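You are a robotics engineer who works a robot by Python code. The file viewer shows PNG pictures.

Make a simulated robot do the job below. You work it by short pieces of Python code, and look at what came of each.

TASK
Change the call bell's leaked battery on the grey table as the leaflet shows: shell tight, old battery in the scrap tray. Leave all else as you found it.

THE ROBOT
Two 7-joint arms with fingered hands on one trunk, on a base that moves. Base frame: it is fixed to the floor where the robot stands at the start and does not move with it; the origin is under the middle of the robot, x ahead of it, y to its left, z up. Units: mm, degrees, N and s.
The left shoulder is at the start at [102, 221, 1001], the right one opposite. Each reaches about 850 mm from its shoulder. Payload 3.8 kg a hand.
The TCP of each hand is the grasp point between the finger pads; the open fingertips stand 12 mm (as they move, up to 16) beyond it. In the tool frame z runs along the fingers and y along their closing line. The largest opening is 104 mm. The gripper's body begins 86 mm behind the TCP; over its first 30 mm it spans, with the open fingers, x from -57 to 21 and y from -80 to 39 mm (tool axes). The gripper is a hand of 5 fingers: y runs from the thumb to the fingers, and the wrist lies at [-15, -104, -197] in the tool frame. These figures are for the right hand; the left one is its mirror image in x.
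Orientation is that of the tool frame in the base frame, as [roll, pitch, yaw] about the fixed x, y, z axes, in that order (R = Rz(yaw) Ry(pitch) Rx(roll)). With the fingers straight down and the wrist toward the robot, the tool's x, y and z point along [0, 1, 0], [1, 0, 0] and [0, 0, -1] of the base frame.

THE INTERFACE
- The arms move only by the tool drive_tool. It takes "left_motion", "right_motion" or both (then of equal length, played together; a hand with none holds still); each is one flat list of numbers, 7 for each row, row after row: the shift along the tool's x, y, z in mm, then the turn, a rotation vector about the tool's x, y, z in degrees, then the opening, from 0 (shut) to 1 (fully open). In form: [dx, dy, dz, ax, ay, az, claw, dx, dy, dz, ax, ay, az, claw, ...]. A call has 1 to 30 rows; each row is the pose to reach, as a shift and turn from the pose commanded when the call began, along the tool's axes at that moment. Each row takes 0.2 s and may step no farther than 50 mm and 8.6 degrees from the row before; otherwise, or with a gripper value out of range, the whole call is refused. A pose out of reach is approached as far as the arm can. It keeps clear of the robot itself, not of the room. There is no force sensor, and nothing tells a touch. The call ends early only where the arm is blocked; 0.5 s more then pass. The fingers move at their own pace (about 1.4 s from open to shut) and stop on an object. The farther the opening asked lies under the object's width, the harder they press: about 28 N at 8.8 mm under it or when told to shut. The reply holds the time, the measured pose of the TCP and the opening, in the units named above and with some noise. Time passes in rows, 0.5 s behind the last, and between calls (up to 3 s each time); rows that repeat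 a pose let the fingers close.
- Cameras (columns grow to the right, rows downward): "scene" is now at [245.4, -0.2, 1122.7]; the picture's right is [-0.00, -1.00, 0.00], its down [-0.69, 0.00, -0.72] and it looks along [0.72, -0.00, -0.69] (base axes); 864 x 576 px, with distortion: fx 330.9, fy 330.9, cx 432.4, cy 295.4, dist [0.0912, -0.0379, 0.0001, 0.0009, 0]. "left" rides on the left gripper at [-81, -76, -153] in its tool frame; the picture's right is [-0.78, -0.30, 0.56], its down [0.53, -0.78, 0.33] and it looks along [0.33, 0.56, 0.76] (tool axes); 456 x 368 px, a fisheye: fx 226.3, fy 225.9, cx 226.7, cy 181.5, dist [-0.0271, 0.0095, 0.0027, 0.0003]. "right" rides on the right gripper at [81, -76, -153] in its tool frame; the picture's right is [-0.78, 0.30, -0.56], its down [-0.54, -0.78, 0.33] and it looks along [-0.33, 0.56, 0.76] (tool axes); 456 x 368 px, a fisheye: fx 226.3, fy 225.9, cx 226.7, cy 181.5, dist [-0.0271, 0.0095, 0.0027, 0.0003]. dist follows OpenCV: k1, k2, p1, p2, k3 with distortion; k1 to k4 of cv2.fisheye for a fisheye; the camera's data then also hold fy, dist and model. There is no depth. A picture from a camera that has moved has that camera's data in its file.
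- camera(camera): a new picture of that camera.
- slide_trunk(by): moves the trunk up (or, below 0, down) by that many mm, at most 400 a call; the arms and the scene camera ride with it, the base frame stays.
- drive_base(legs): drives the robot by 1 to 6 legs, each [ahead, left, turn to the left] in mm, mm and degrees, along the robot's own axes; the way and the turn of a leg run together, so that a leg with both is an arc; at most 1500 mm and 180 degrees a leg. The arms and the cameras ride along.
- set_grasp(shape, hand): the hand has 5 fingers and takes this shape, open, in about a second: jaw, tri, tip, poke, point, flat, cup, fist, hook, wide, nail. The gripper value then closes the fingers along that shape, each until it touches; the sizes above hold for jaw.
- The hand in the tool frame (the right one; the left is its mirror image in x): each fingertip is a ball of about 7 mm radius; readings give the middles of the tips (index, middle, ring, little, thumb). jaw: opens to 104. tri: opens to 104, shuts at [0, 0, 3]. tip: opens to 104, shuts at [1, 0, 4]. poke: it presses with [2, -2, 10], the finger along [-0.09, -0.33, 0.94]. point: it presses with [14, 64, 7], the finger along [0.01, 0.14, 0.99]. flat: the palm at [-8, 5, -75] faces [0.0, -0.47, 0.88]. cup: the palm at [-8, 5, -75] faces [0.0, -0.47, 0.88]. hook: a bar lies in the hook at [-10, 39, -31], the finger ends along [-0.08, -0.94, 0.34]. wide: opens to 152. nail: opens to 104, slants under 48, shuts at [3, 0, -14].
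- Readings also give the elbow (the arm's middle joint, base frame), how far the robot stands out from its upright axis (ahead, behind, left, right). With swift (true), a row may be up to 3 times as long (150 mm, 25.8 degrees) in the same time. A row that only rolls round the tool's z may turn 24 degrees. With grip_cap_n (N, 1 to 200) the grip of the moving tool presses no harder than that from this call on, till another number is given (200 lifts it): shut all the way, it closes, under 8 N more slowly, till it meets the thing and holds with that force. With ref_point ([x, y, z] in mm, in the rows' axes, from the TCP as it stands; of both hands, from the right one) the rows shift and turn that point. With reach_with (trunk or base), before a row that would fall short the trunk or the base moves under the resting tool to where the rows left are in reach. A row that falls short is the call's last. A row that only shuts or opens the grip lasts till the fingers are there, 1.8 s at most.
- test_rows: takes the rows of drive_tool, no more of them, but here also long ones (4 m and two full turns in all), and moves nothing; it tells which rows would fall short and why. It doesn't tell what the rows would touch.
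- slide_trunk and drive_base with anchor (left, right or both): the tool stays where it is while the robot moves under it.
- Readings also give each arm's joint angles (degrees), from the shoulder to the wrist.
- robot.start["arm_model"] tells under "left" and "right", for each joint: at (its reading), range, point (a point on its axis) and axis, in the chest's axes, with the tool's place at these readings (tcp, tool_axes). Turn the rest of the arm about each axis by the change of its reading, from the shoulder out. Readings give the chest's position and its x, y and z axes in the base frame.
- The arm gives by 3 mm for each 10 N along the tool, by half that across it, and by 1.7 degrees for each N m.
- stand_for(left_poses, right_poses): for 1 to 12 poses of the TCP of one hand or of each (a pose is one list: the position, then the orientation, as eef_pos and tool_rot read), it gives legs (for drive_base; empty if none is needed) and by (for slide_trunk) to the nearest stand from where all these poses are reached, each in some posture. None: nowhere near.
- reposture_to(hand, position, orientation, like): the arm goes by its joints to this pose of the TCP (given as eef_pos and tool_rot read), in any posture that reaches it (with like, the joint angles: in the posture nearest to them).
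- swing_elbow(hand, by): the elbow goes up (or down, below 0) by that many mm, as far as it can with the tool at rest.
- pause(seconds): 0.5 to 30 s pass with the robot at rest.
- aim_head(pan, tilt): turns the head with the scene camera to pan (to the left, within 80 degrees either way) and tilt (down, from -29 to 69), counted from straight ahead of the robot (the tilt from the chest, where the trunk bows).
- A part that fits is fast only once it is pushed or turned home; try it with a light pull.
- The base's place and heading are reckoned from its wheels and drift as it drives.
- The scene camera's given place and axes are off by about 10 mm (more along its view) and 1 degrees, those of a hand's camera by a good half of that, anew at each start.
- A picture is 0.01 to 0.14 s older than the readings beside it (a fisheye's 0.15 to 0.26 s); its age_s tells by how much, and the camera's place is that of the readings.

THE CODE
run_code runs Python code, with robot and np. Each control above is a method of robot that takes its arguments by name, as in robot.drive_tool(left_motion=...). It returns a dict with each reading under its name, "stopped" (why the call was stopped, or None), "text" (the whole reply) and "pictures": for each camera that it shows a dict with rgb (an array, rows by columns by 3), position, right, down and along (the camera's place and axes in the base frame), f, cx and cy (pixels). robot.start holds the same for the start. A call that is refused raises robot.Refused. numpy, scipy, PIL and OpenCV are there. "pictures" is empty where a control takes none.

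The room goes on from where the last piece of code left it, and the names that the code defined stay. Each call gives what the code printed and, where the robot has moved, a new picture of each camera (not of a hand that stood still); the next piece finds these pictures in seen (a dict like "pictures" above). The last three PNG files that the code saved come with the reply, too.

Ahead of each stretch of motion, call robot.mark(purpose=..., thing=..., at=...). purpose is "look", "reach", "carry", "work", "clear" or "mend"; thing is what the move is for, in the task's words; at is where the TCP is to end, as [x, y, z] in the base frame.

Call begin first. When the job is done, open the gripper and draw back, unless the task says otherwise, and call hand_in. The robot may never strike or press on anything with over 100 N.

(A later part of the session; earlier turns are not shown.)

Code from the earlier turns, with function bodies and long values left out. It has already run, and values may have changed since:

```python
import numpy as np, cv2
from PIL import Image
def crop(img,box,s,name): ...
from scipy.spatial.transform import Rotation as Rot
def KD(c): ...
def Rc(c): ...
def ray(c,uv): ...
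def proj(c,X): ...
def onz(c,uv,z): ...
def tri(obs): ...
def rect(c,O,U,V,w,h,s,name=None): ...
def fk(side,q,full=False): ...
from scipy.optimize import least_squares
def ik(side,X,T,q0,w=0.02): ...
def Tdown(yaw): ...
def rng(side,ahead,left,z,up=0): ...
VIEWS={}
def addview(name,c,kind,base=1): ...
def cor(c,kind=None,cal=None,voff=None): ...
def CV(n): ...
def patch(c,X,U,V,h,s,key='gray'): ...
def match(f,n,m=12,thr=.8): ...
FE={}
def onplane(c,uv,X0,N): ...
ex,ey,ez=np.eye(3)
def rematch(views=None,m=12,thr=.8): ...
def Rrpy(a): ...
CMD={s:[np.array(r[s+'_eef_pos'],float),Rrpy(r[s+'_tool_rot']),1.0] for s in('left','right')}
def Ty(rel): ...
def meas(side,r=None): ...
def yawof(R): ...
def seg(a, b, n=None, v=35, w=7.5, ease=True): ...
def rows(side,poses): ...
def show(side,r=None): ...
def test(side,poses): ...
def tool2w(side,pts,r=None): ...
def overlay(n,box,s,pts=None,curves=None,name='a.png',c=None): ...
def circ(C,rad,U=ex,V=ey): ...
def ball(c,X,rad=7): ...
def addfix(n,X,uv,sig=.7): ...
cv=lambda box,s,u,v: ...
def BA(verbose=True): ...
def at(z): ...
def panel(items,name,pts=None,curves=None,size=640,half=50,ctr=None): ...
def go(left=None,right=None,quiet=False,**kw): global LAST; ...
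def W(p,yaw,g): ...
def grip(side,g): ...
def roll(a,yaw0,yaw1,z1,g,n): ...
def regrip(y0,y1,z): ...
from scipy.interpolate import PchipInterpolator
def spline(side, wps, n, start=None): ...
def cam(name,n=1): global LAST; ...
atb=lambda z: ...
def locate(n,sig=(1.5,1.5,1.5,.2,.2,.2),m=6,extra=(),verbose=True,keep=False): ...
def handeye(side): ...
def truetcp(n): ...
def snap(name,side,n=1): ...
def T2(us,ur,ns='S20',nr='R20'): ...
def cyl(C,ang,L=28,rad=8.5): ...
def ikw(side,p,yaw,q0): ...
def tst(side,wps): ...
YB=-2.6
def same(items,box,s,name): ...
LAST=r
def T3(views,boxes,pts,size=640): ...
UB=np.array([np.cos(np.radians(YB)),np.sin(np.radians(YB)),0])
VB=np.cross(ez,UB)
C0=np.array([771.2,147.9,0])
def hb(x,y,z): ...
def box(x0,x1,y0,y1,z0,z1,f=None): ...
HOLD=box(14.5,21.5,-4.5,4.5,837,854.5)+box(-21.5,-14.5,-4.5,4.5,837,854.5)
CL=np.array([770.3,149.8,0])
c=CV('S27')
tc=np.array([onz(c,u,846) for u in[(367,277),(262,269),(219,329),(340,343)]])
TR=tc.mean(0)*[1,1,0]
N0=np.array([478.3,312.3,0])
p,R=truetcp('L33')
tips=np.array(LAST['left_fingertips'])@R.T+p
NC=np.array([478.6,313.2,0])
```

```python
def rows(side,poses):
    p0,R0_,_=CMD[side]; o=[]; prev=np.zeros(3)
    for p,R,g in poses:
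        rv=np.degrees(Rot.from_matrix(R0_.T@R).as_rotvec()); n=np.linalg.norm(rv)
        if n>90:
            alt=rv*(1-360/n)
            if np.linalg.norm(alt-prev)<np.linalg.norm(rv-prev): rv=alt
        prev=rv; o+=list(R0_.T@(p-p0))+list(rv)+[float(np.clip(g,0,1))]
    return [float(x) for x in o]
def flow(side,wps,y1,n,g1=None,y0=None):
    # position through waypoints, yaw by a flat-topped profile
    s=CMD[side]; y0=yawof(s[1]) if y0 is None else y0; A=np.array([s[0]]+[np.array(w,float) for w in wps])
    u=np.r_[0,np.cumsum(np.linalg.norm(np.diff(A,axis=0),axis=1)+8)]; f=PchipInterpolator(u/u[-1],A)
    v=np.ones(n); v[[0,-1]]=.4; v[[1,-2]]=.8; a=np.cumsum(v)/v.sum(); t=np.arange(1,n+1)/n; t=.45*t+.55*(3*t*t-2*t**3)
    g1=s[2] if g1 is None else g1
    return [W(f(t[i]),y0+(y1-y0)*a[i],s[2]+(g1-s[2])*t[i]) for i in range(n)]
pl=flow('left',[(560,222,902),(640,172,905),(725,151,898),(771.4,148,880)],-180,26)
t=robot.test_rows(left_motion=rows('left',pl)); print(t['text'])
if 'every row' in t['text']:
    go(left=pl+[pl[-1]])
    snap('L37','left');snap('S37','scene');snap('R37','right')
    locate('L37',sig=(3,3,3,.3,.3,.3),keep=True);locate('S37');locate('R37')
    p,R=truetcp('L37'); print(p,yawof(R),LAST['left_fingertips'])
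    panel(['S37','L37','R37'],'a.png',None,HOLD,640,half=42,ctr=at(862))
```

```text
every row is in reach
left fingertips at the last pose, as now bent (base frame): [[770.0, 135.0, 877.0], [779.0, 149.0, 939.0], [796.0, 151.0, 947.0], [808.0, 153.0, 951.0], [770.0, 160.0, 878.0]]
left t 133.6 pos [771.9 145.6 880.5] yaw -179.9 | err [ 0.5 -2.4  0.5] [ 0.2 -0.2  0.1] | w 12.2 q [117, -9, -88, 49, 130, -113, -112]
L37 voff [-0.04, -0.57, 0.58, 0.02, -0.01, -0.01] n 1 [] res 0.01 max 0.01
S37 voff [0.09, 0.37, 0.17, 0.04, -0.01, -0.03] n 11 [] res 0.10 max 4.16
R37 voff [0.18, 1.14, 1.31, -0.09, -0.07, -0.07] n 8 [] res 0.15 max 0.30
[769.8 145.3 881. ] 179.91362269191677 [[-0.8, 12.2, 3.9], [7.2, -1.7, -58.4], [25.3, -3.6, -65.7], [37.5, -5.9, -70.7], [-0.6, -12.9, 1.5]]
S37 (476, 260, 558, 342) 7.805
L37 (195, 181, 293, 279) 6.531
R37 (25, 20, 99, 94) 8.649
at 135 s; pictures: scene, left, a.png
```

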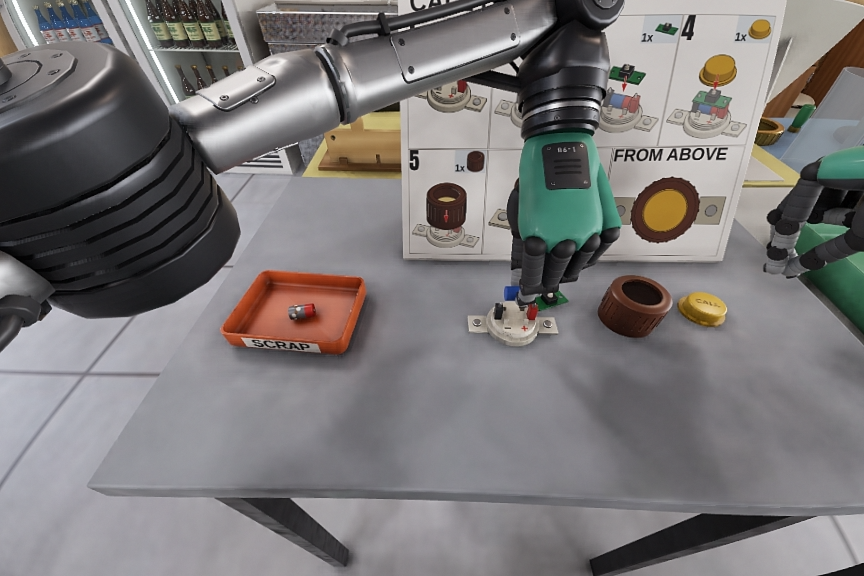

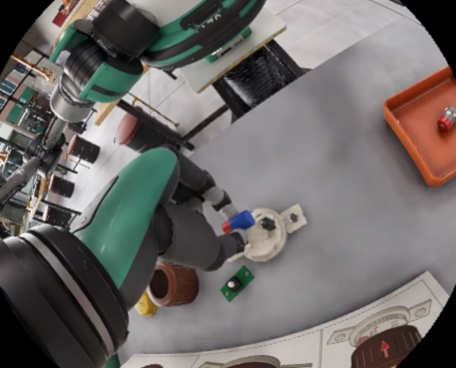

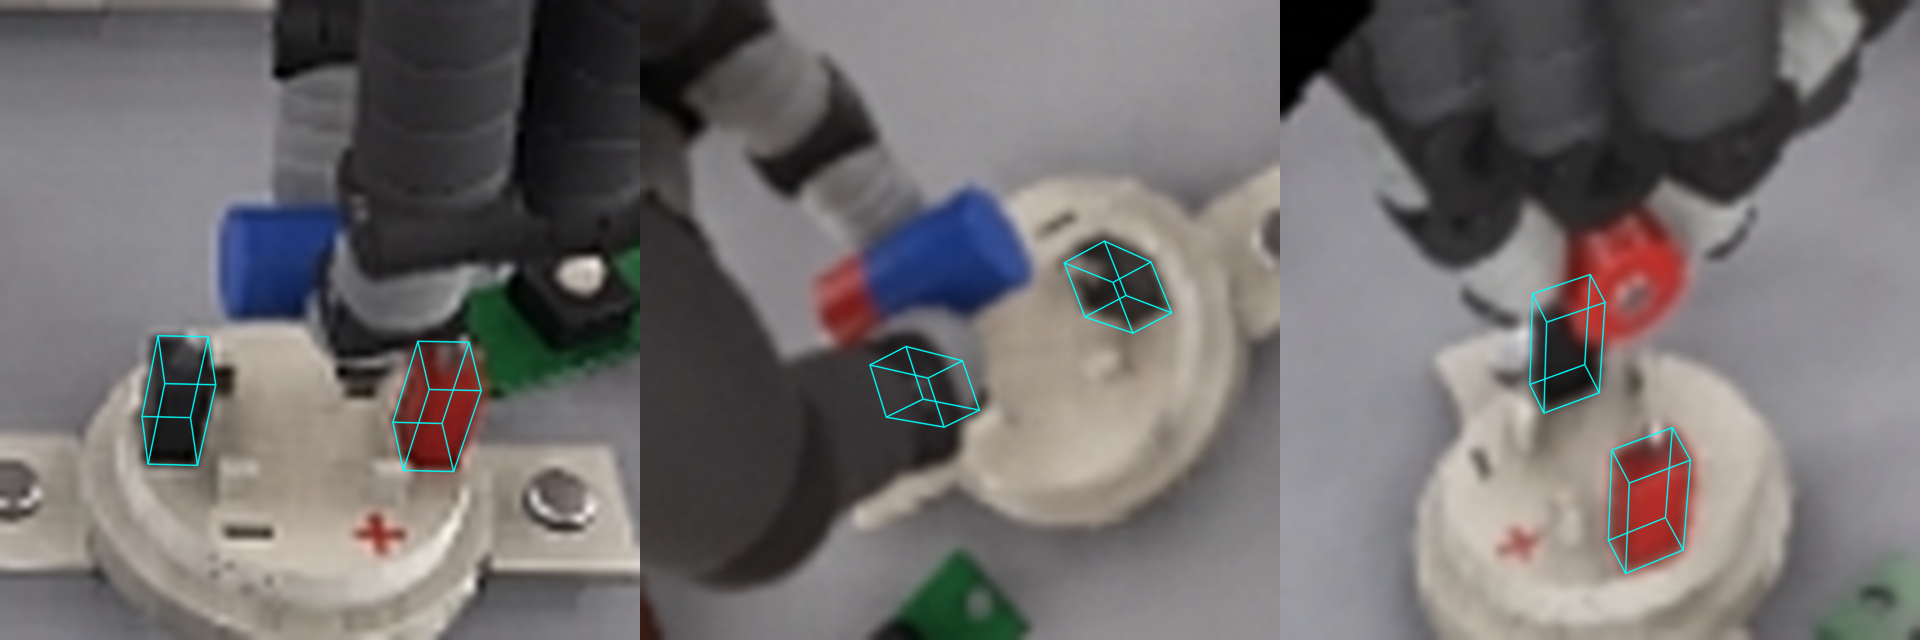

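```python
from scipy.spatial import ConvexHull
crop(VIEWS['L37']['rgb'],(210,190,320,310),8,'b.png')
def chroma(im):
    im=im.astype(np.float32); R_,G_,B_=im[...,0],im[...,1],im[...,2]
    return np.maximum((B_-np.maximum(R_,G_))/70,(R_-np.maximum(G_,B_))/110)
def edgepts(n,X,half=24,thr=.45,s=6):
    c=CV(n); u=proj(c,X); h=int(half*c['f']/np.linalg.norm(X-c['position'])*1.15); x0,y0=int(u[0])-h,int(u[1])-h
    m=cv2.resize(chroma(c['rgb'][y0:y0+2*h,x0:x0+2*h]),None,fx=s,fy=s,interpolation=cv2.INTER_CUBIC)
    mk=cv2.morphologyEx((m>thr).astype(np.uint8),cv2.MORPH_CLOSE,np.ones((15,15),np.uint8))
    cs,_=cv2.findContours(mk,cv2.RETR_EXTERNAL,cv2.CHAIN_APPROX_NONE)
    cs=[k[:,0].astype(float) for k in cs if len(k)>60]; q=(u-[x0,y0]+.5)*s
    k=min(cs,key=lambda k:np.linalg.norm(k.mean(0)-q)); return (k[::5]+.5)/s-.5+[x0,y0]
def cylpose(v,L=25.5,rad=7.8):
    a,b=np.radians(v[3:5]); U=np.array([np.cos(a)*np.cos(b),np.sin(a)*np.cos(b),np.sin(b)]); V=np.cross(ez,U);V/=np.linalg.norm(V); Wv=np.cross(U,V)
    return [circ(v[:3]+U*L/2,rad,V,Wv),circ(v[:3]-U*L/2,rad,V,Wv)],U
def hulld(c,curves,pts):
    H=ConvexHull(proj(c,np.vstack(curves))); return (pts@H.equations[:,:2].T+H.equations[:,2]).max(1)
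def fitcyl(views,v0,nubs={},prior=None,E=None):
    E=E or {n:edgepts(n,v0[:3]) for n in views}; cams={n:CV(n) for n in views}
    def res(v,sc):
        cu,U=cylpose(v,25.5+2*v[5],7.8+v[5]); o=[]
        for n in views:
            d=hulld(cams[n],cu,E[n]); o.append(np.where(d<0,-sc*np.sqrt(d*d/(d*d+sc*sc)),d)*.8)
        for n,u in nubs.items(): o.append((proj(cams[n],v[:3]+U*13.6)-u)*2)
        o.append([v[5]/.2,(v[4]-v0[4])/6]); return np.concatenate(o)
    v=np.r_[v0[:5],0.]
    for sc in(2,1,.5): s=least_squares(res,v,args=(sc,),diff_step=None,x_scale=[1,1,1,3,3,.3]); v=s.x
    return v,E
def showfit(views,v,E,name='a.png',half=34,ctr=None,extra=[]):
    ims=[]
    for n in views:
        c=CV(n); X=v[:3]-[0,0,10] if ctr is None else ctr; u=proj(c,X); h=int(round(half*c['f']/np.linalg.norm(X-c['position'])*1.1)); b=(int(u[0])-h,int(u[1])-h,int(u[0])+h,int(u[1])+h); s=640/(2*h)
        im=overlay(n,b,s,None,cylpose(v)[0]+extra,None)
        for q in E.get(n,[]): cv2.circle(im,tuple(int(x) for x in (q+.5-b[:2])*s),1,(255,255,0),-1)
        ims.append(cv2.resize(im,(640,640))); print(n,b,round(s,3))
    Image.fromarray(np.hstack(ims)).save(name)
vs=['S37','L37','R37']
v,E=fitcyl(vs,np.array([770,146,877,0,0.]),{'R37':cv((25,20),8.649,1632-1280,293)}); print(v)
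showfit(vs,v,E,extra=HOLD)
```

```text
[768.6 145.4 877.    2.1   0.9   0.2]
S37 (482, 265, 550, 333) 9.412
L37 (203, 185, 283, 265) 8.0
R37 (30, 23, 90, 83) 10.667
at 135 s; pictures: b.png, a.png
```

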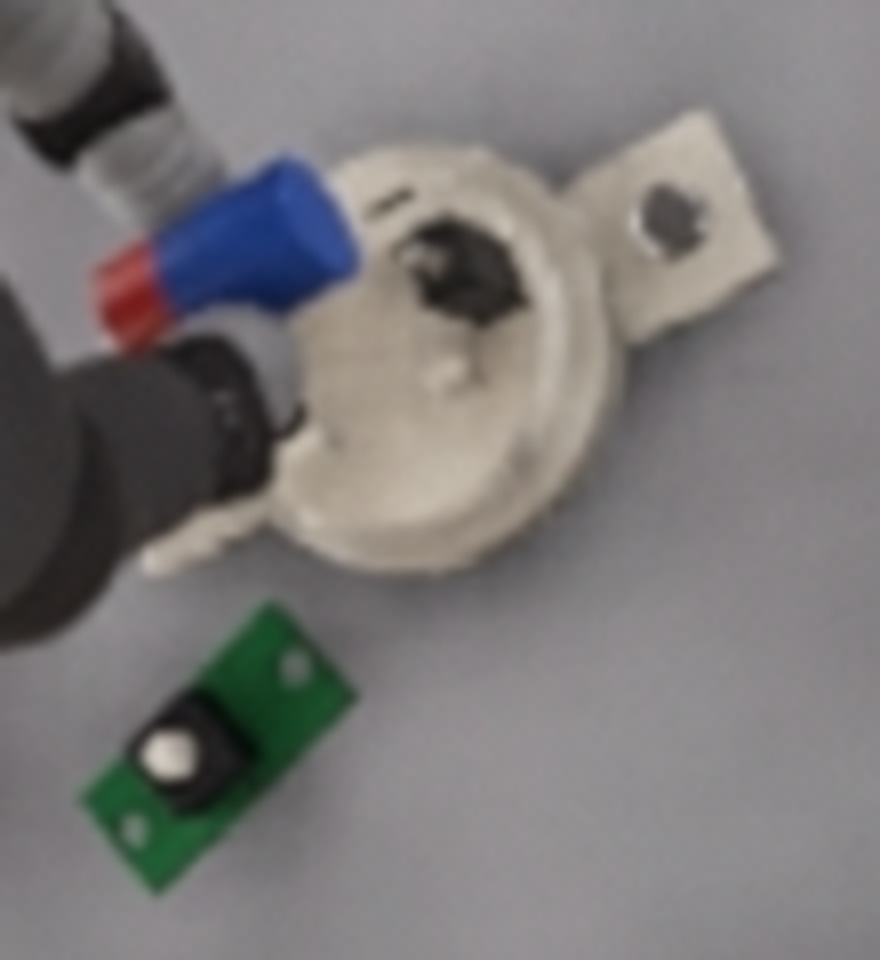

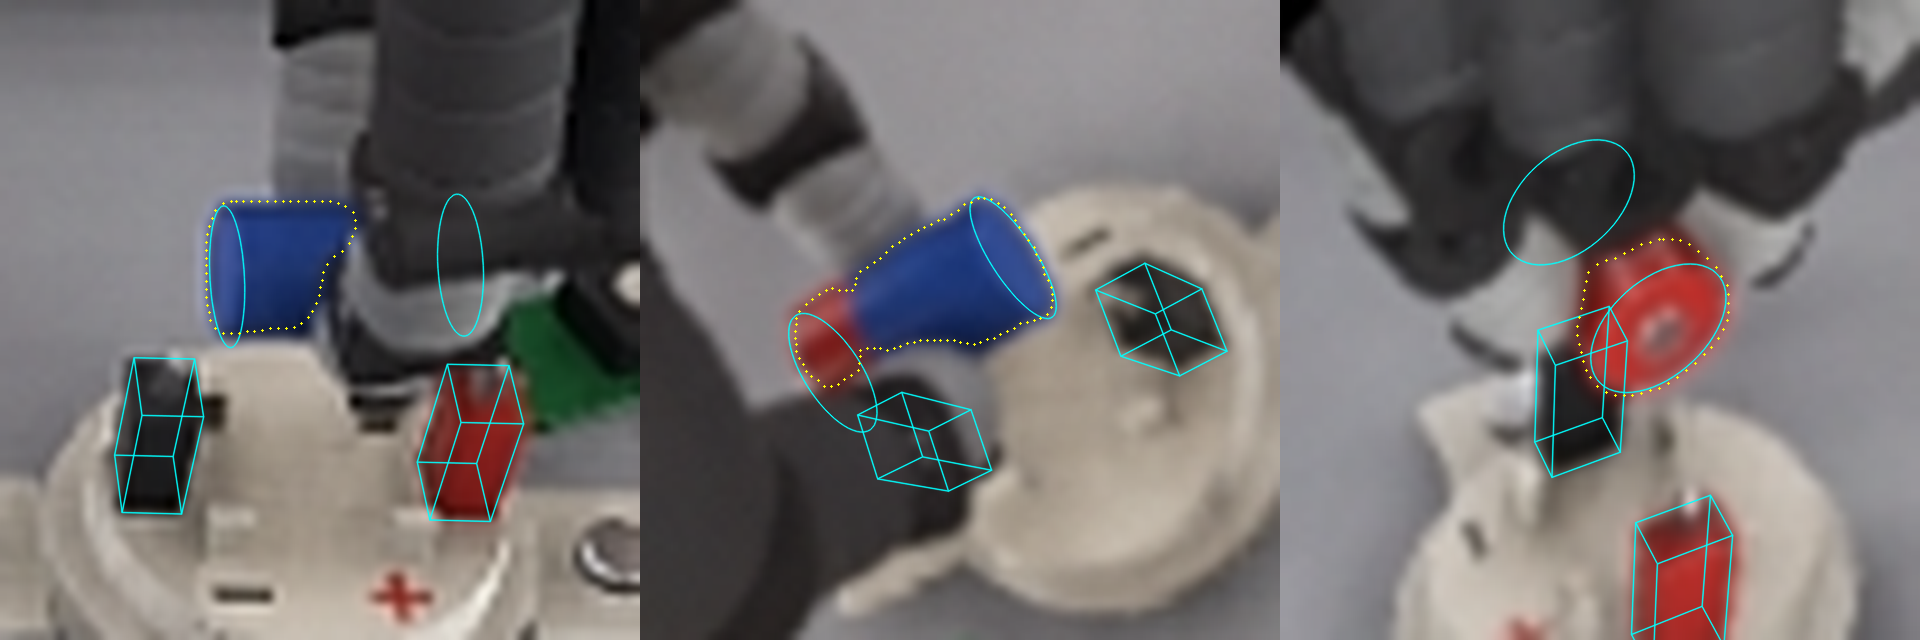

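```python
b=(210,190)
BRD=dict(farL=[798.4,186.5,822.6],farR=[840.1,202.7,822.5],nearR=[847.1,184.3,822.6],nearL=[805.5,168.2,822.9],stem=[822.7,185.4,833.5])
ex37=[(FE['minus']['X'],cv(b,8,390,203)),(FE['scrL']['X'],cv(b,8,672,219)),(np.array(BRD['nearL']),cv(b,8,273,598)),(np.array(BRD['farL']),cv(b,8,360,693)),(np.array(BRD['farR']),cv(b,8,157,896)),(np.array(BRD['nearR']),cv(b,8,79,797)),(np.array(BRD['stem']),cv(b,8,169,754))]
locate('L37',sig=(3,3,3,.2,.2,.2),extra=ex37); print([np.round(proj(CV('L37'),X)-u,1).tolist() for X,u in ex37])
def lochb(X): d=np.array(X)-C0; return np.array([d@UB,d@VB,X[2]])
for n in('S37','R37'):
    c=CV(n); print(n,[ (k,np.round(proj(c,FE[k]['X'])-match(FE[k],n,3,.7),1).tolist()) for k in('plus','minus') if match(FE[k],n,3,.7) is not None])
v,E=fitcyl(vs,np.array([770,146,877,0,0.]),{'R37':cv((25,20),8.649,1632-1280,293)}); print(v,lochb(v[:3]))
p,R=truetcp('L37'); print('tcp',p,yawof(R),'in hand',R.T@(v[:3]-p))
showfit(vs,v,E,extra=HOLD)
```

```text
L37 voff [0.75, 0.3, 1.49, -0.12, -0.14, -0.01] n 8 ['x', 'x', 'x', 'x', 'x', 'x', 'x'] res 0.34 max 0.60
[[0.2, 0.5], [0.4, 0.3], [-0.5, -0.4], [-0.3, 0.2], [-0.3, 0.1], [-0.0, 0.0], [0.1, -0.0]]
S37 [('plus', [-0.6, -0.2]), ('minus', [-0.2, -0.1])]
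R37 [('minus', [-0.1, 0.1])]
[768.3 146.1 876.3   0.2   1.6   0. ] [ -2.8  -1.9 876.3]
tcp [770.5 146.  879.7] -179.9645460398744 in hand [-2.3 -0.1  3.3]
S37 (481, 265, 549, 333) 9.412
L37 (203, 185, 283, 265) 8.0
R37 (30, 24, 90, 84) 10.667
at 135 s; pictures: a.png
```

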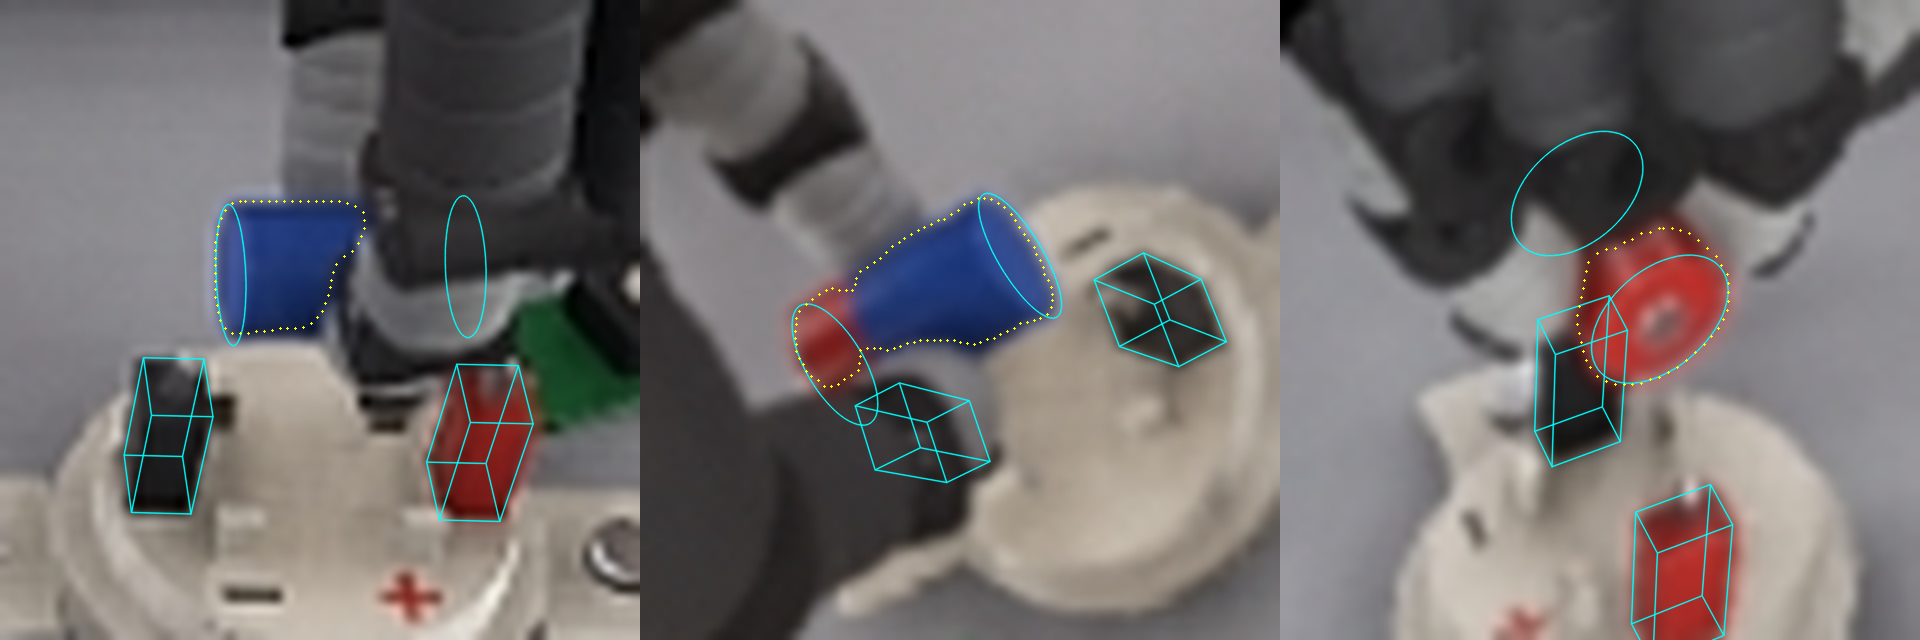

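```python
CL=np.array([774.1,150.0,0]); YL=-183
go(left=seg(CMD['left'],W(CL+[0,0,867],YL,0),n=4)+[W(CL+[0,0,867],YL,0)])
snap('L38','left');snap('S38','scene');snap('R38','right')
# reference patches from the previous left view
def addpatch(k,n,X,h=7):
    X=np.array(X,float); FE[k]=dict(ref=n,uv=proj(CV(n),X),X=X,U=ex,V=ey,h=h,s=3,sg=.6,obs={},frozen=True)
addpatch('pScr','L37',FE['scrL']['X']*[1,1,0]+[-2,0,824.5],11);addpatch('pBrd1','L37',[803,178,822.8],12);addpatch('pBrd2','L37',[842,193,822.8],11)
locate('L38',sig=(3,3,3,.2,.2,.2));locate('S38');locate('R38')
vs=['S38','L38','R38']
v,E=fitcyl(vs,np.array([771,148,863.5,-2.6,1.]));print(v,lochb(v[:3]))
p,R=truetcp('L38'); print('tcp',p,yawof(R),'in hand',R.T@(v[:3]-p))
showfit(vs,v,E,extra=HOLD,half=28)
panel(vs,'b.png',None,None,640,half=28,ctr=at(853))
```

```text
left t 138.2 pos [774.4 148.4 867.1] yaw 177.0 | err [ 0.3 -1.6  0.1] [-0.2  0.   0. ] | w 12.2 q [116, -11, -89, 46, 128, -114, -117]
L38 voff [1.03, 0.21, 1.7, -0.14, -0.1, -0.13] n 4 ['pScr', 'pBrd1', 'pBrd2'] res 0.10 max 0.19
S38 voff [-0.29, 0.31, 0.41, 0.06, 0.03, 0.0] n 14 ['plus', 'minus'] res 0.13 max 2.66
R38 voff [0.21, 1.07, 1.37, -0.09, -0.07, -0.06] n 8 [] res 0.13 max 0.23
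[771.  149.6 862.7  -3.5   1.4  -0. ] [ -0.2   1.7 862.7]
tcp [773.4 148.8 865.9] 177.04764807564965 in hand [-2.4 -0.7  3.2]
S38 (488, 278, 542, 332) 11.852
L38 (211, 192, 277, 258) 9.697
R38 (39, 39, 87, 87) 13.333
S38 (489, 279, 543, 333) 11.852
L38 (210, 191, 276, 257) 9.697
R38 (38, 39, 86, 87) 13.333
at 140 s; pictures: scene, left, a.png, b.png
```

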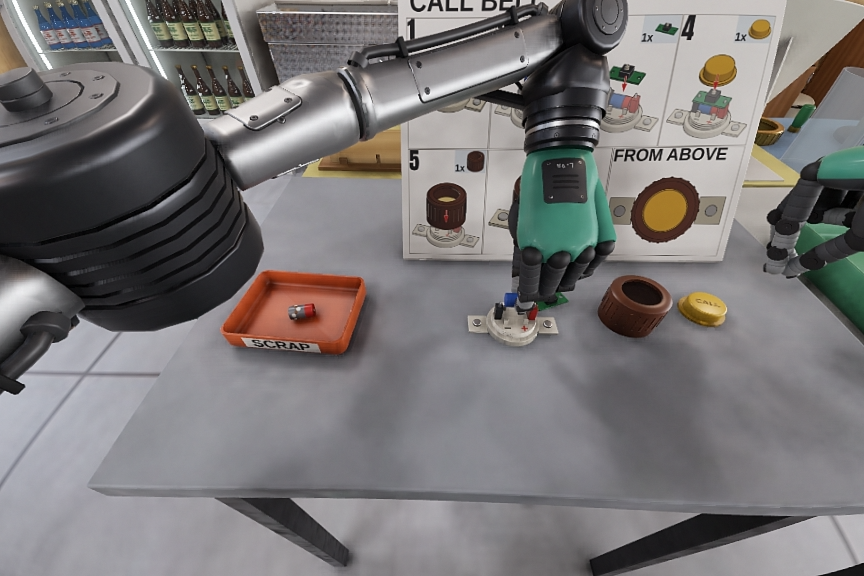

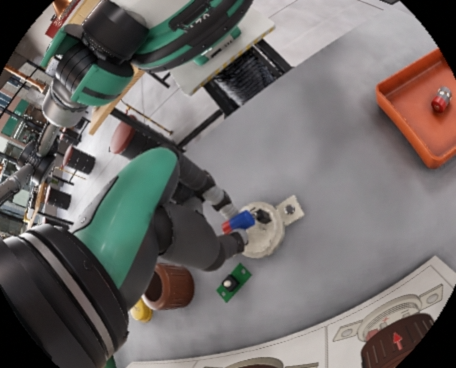

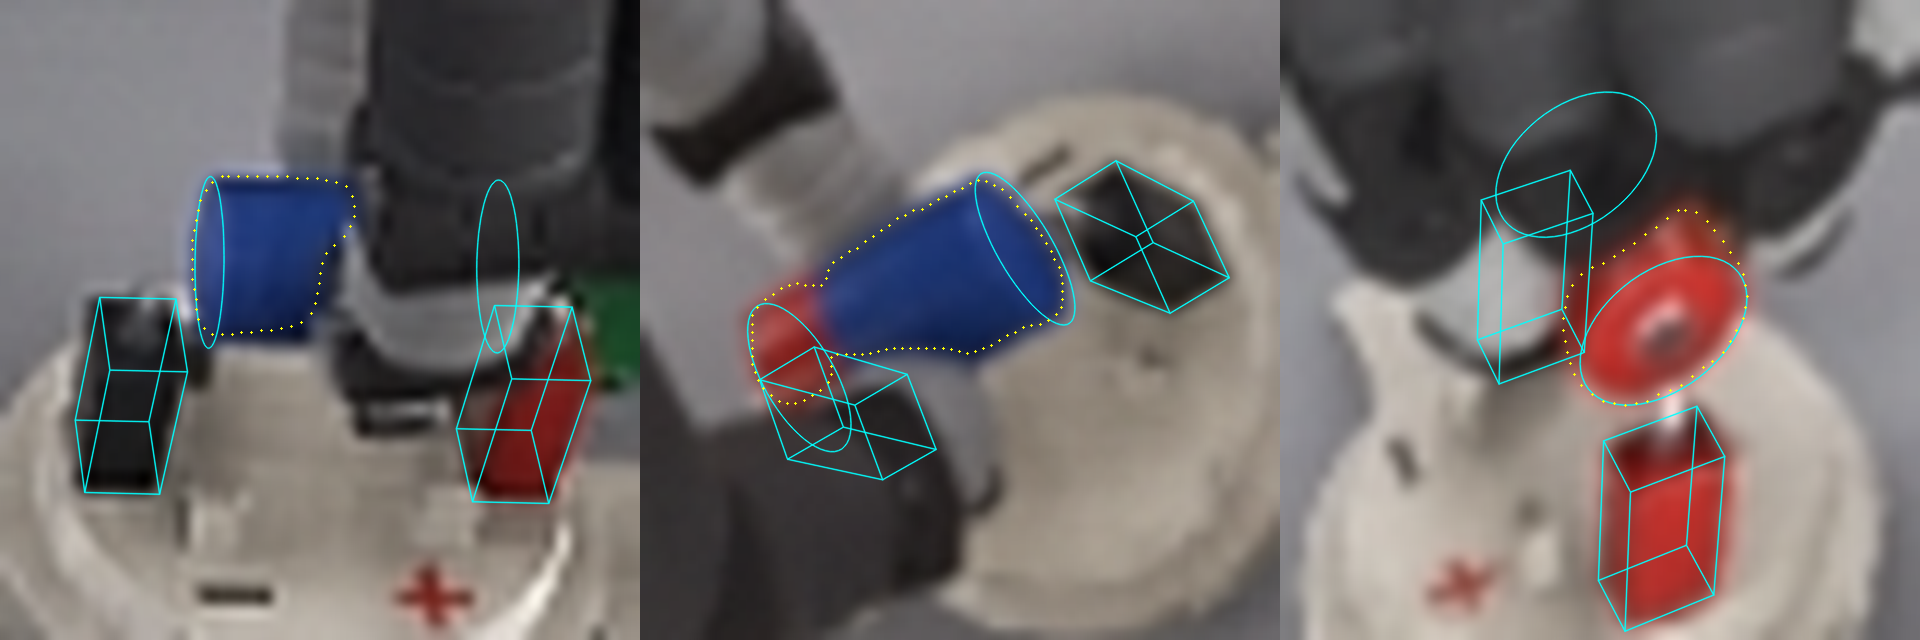

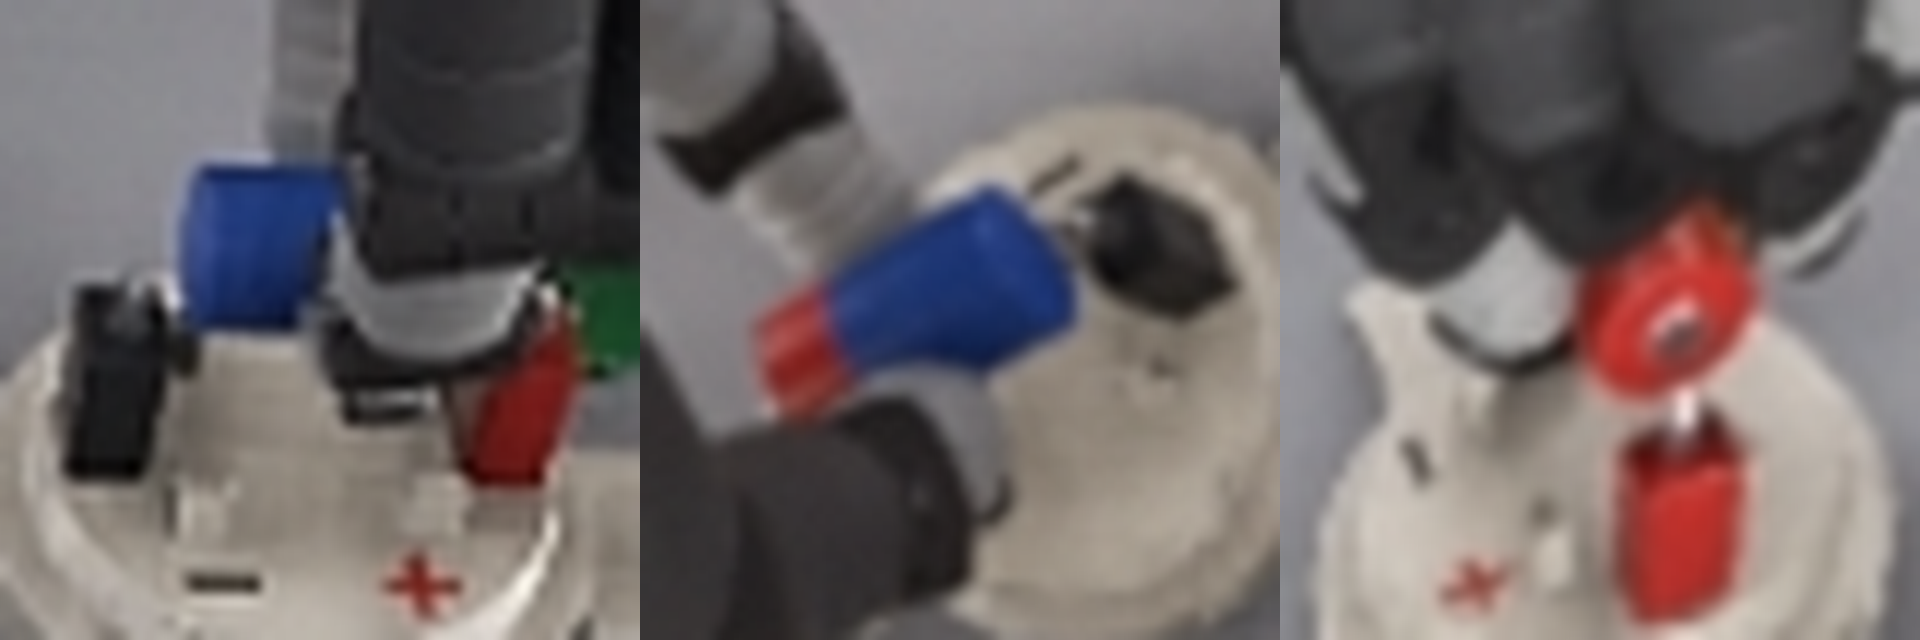

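```python
CL=np.array([774.0,148.8,0])
a=W(CL+[0,0,864.5],YL,0)
go(left=[a]+seg(a,W(CL+[0,0,848.6],YL,0),n=6)+[W(CL+[0,0,848.6],YL,0)])
print(LAST['left_fingertips'])
snap('L39','left');snap('S39','scene');snap('R39','right')
locate('L39',sig=(3,3,3,.2,.2,.2));locate('S39');locate('R39')
vs=['S39','L39','R39']
p,R=truetcp('L39'); print('tcp',p,yawof(R))
panel(vs,'a.png',None,HOLD+cyl(hb(-.3,0,844.8),YB,25.5,7.8)[:2],640,half=28,ctr=at(848))
panel(vs,'b.png',None,None,640,half=28,ctr=at(848))
```

```text
left t 143.4 pos [774.2 147.1 850. ] yaw 177.0 | err [ 0.2 -1.7  1.4] [-0.1  0.   0. ] | w 12.2 q [114, -10, -89, 48, 127, -112, -117]
[[-0.8, 12.2, 3.9], [7.2, -1.7, -58.4], [25.3, -3.6, -65.7], [37.5, -5.9, -70.7], [-1.2, -13.1, 3.7]]
L39 voff [0.2, 1.21, 0.92, -0.13, -0.12, -0.06] n 4 ['pScr', 'pBrd1', 'pBrd2'] res 0.27 max 0.43
S39 voff [-0.28, 0.28, 0.26, 0.05, 0.02, 0.01] n 14 ['plus', 'minus'] res 0.09 max 0.52
R39 voff [0.23, 1.16, 1.3, -0.09, -0.08, -0.07] n 9 ['plus'] res 0.11 max 0.27
tcp [773.1 147.1 847.9] 177.06154463140228
S39 (488, 282, 542, 336) 11.852
L39 (200, 188, 270, 258) 9.143
R39 (38, 42, 86, 90) 13.333
S39 (488, 282, 542, 336) 11.852
L39 (200, 188, 270, 258) 9.143
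R39 (38, 42, 86, 90) 13.333
at 145 s; pictures: scene, left, a.png, b.png
```

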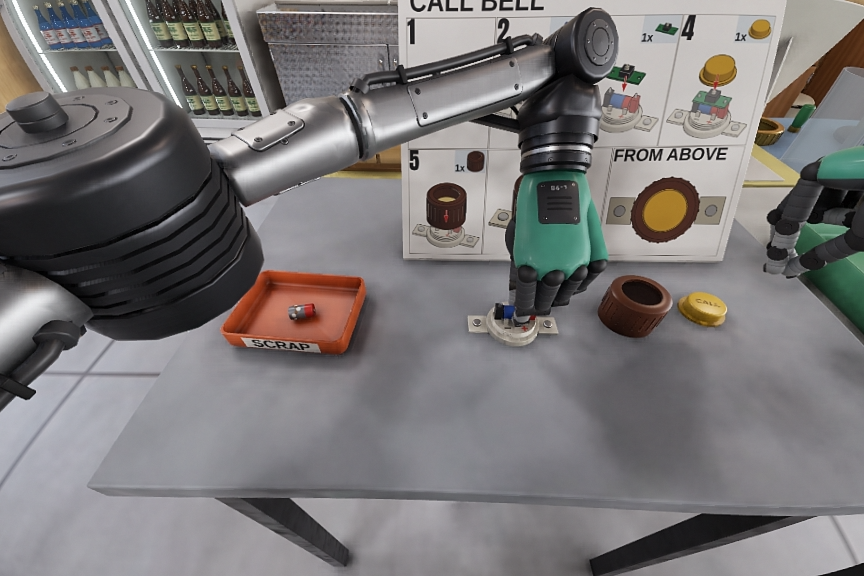

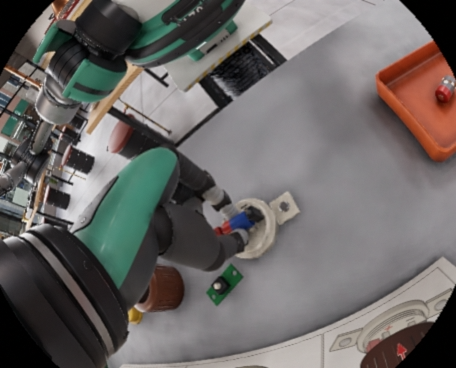

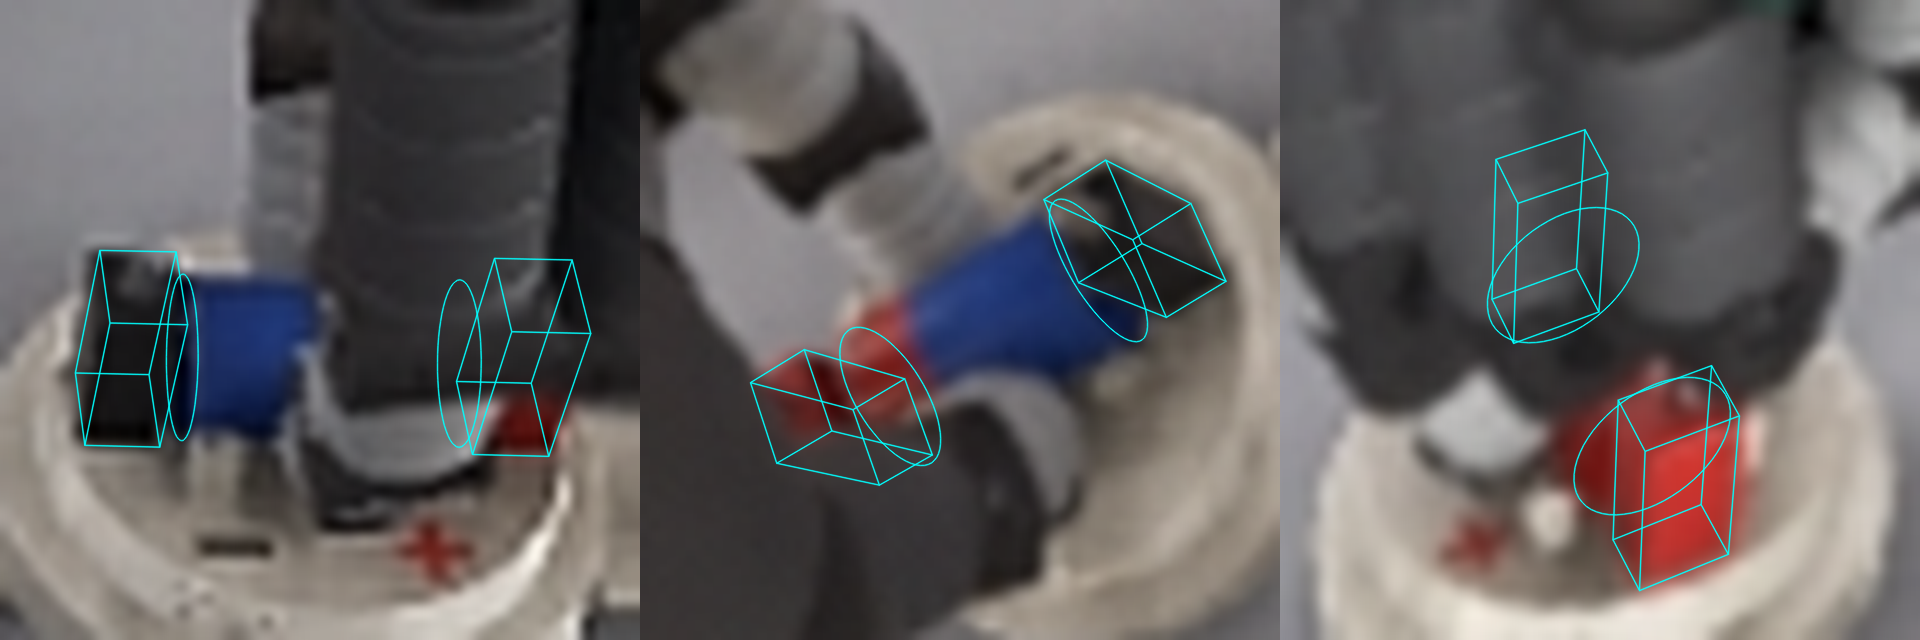

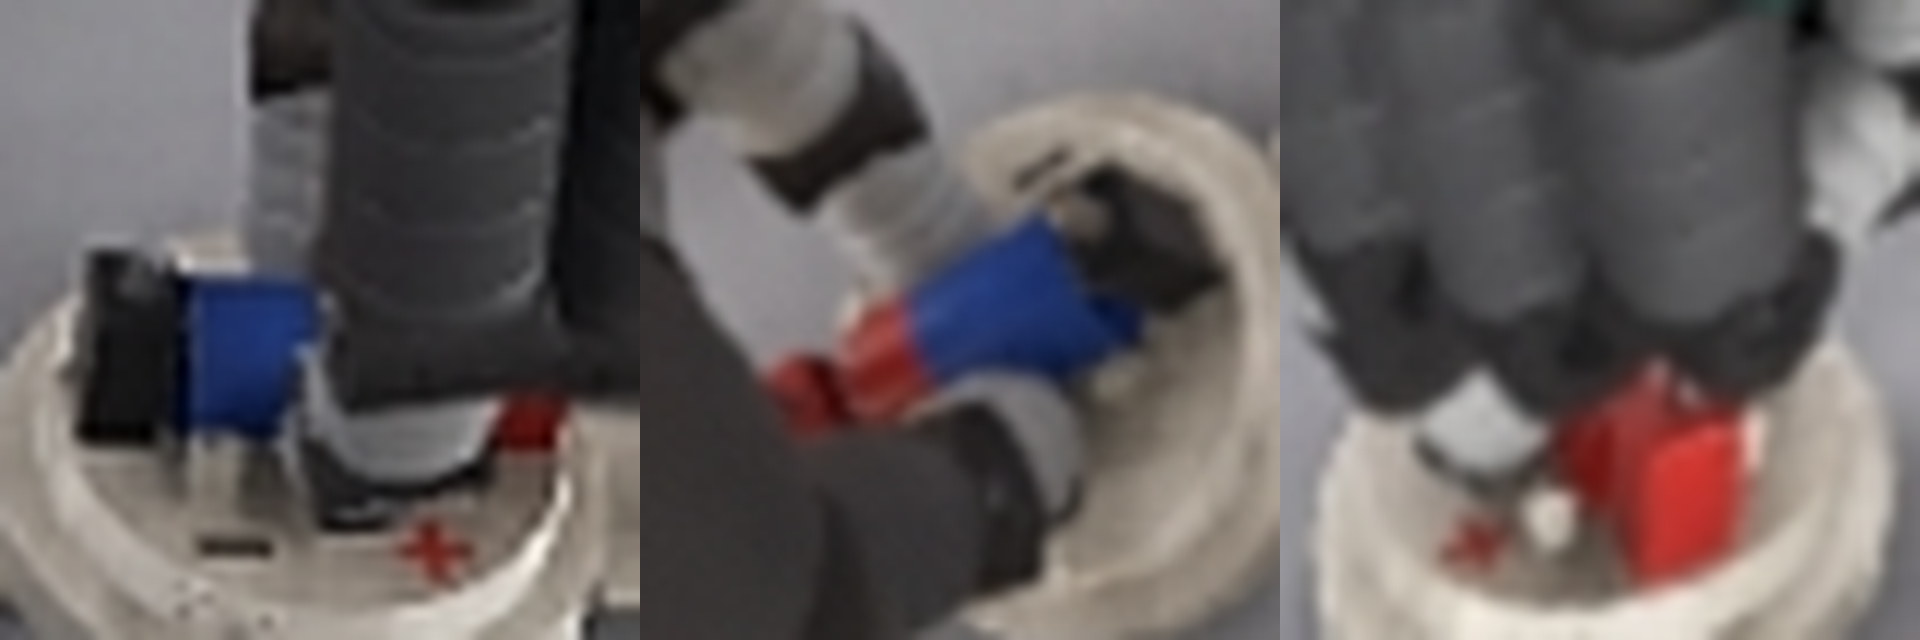

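```python
robot.mark(purpose='clear',thing='new battery',at=[580,190,905])
go(left=grip('left',.26),quiet=True)
go(left=seg(CMD['left'],W(CL+[-1,0,880],YL,.28),n=4),quiet=True)
r=robot.set_grasp(shape='tip',hand='right'); LAST=r; print(r['right_fingertips']); CMD['right'][2]=1.; show('right')
BC=np.mean([BRD[k] for k in('farL','farR','nearL','nearR')],0)*[1,1,0]
d=np.array(BRD['farR'])+BRD['nearR']-np.array(BRD['farL'])-BRD['nearL']; YBD=np.degrees(np.arctan2(d[1],d[0])); print(BC,YBD)
robot.mark(purpose='mend',thing='board (pick it up from the table)',at=[BC[0],BC[1],832.5])
pl=flow('left',[(735,152,900),(650,172,908),(580,190,905)],-50,20,y0=YL)
pr=[CMD['right']]*7+spline('right',[([930,166,903],18,.6),(BC+[16,-2,888],YBD,.35),(BC+[0,0,856],YBD,.27)],13)
print(robot.test_rows(left_motion=rows('left',pl),right_motion=rows('right',pr))['text'])
```

```text
[[1.0, 53.4, 4.2], [-9.3, -3.5, -46.9], [-25.3, -7.1, -57.2], [-36.4, -8.2, -63.1], [0.4, -55.2, 3.5]]
right t 149.9 pos [1015.6  150.4  906.3] yaw 19.4 | err [ 0.5 -1.4  1.4] [0. 0. 0.] | w 94.5 q [139, 96, -100, 122, -87, 71, -172]
[822.8 185.4   0. ] 21.194056481542276
every row is in reach
left fingertips at the last pose, as now bent (base frame): [[597.0, 202.0, 902.0], [571.0, 193.0, 952.0], [558.0, 204.0, 961.0], [550.0, 212.0, 967.0], [563.0, 175.0, 903.0]]
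right fingertips at the last pose, as now bent (base frame): [[803.0, 234.0, 852.0], [832.0, 184.0, 903.0], [848.0, 187.0, 912.0], [859.0, 190.0, 918.0], [844.0, 128.0, 854.0]]
at 150 s; pictures: scene, right, left
```

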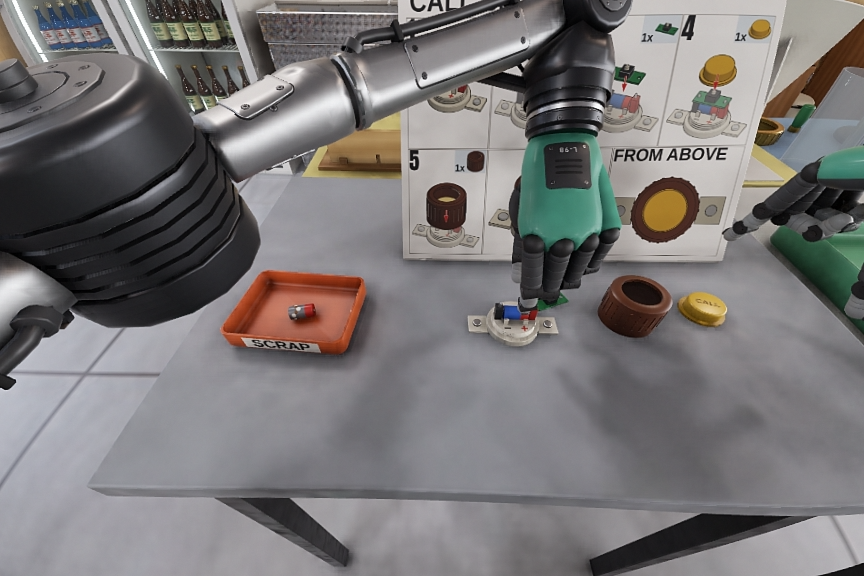

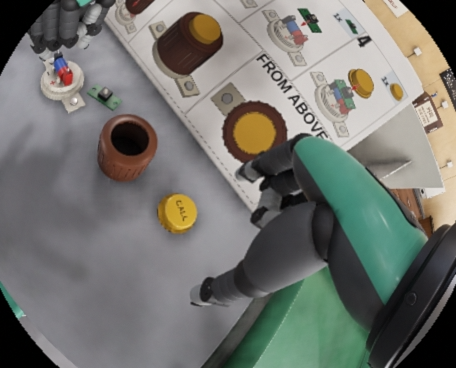

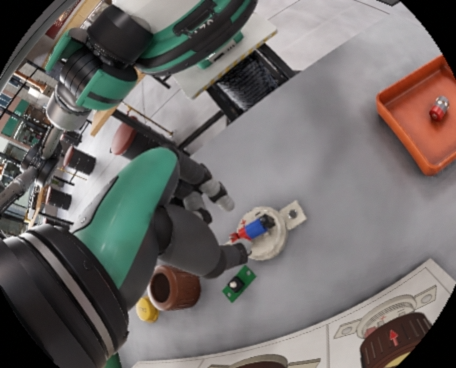

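```python
go(left=pl,right=pr+[pr[-1]])
snap('R40','right');snap('S40','scene');snap('L40','left')
locate('R40',keep=True);locate('S40');locate('L40',sig=(3,3,3,.2,.2,.2),keep=True)
p,R=truetcp('R40'); print('tcp',p,yawof(R),LAST['right_fingertips'])
tips=np.array(LAST['right_fingertips'])@R.T+p
def bframe(v):
    Rm=Rot.from_euler('xyz',[v[5],-v[4],v[3]],degrees=True).as_matrix(); return lambda x,y,z: v[:3]+Rm@np.array([x,y,z],float)
def board(v,sw=6.3,sh=8.0):
    f=bframe(np.array(v,float))
    top=np.array([f(-22.3,-9.6,0),f(22.3,-9.6,0),f(22.3,9.6,0),f(-22.3,9.6,0),f(-22.3,-9.6,0)])
    a=np.linspace(0,2*np.pi,24); hs=[np.array([f(s*18.1+2.1*np.cos(t),2.1*np.sin(t),0) for t in a]) for s in(-1,1)]
    st=np.array([f(3*np.cos(t),3*np.sin(t),11) for t in a])
    return [top]+hs+[st]+box(-sw,sw,-sw,sw,0,sh,f)
vb=np.r_[BC[:2],822.7,YBD,0,0]
panel(['S40','R40','L40'],'a.png',tips[[0,4]],board(vb),640,half=32,ctr=BC+[0,0,832])
panel(['S40','R40','L40'],'b.png',None,None,640,half=50,ctr=np.array([797,165,838.]))
```

```text
left t 154.8 pos [580.4 189.6 905.4] yaw -50.2 | err [ 0.4 -0.4  0.4] [-0.2 -0.3 -0.2] | w 30.2 q [134, 57, -102, 117, 100, -56, 13]
right t 154.8 pos [821.8 184.  854.5] yaw 21.4 | err [-1.  -1.4 -1.5] [-0.2 -0.3  0.2] | w 28.5 q [130, 66, -104, 128, -105, 62, -135]
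R40 voff [-0.17, 0.81, 1.92, -0.02, -0.03, -0.02] n 9 ['plus', 'minus', 'pBrd1'] res 0.17 max 0.95
S40 voff [-0.21, -0.01, 0.05, 0.01, 0.02, 0.02] n 15 ['plus', 'minus'] res 0.07 max 1.22
L40 voff [0.72, 0.17, 0.58, 0.03, -0.06, -0.09] n 13 ['minus', 'pScr'] res 0.18 max 1.35
tcp [821.4 183.9 854.2] 21.40343682318766 [[1.0, 19.1, 2.9], [-7.8, -4.4, -47.3], [-24.9, -8.0, -56.1], [-36.1, -8.0, -61.5], [0.1, -20.3, 2.9]]
S40 (521, 270, 575, 324) 11.852
R40 (172, 189, 252, 269) 8.0
L40 (278, 49, 322, 93) 14.545
S40 (487, 262, 577, 352) 7.111
R40 (110, 150, 250, 290) 4.571
L40 (274, 42, 348, 116) 8.649
at 155 s; pictures: scene, right, left, a.png, b.png
```

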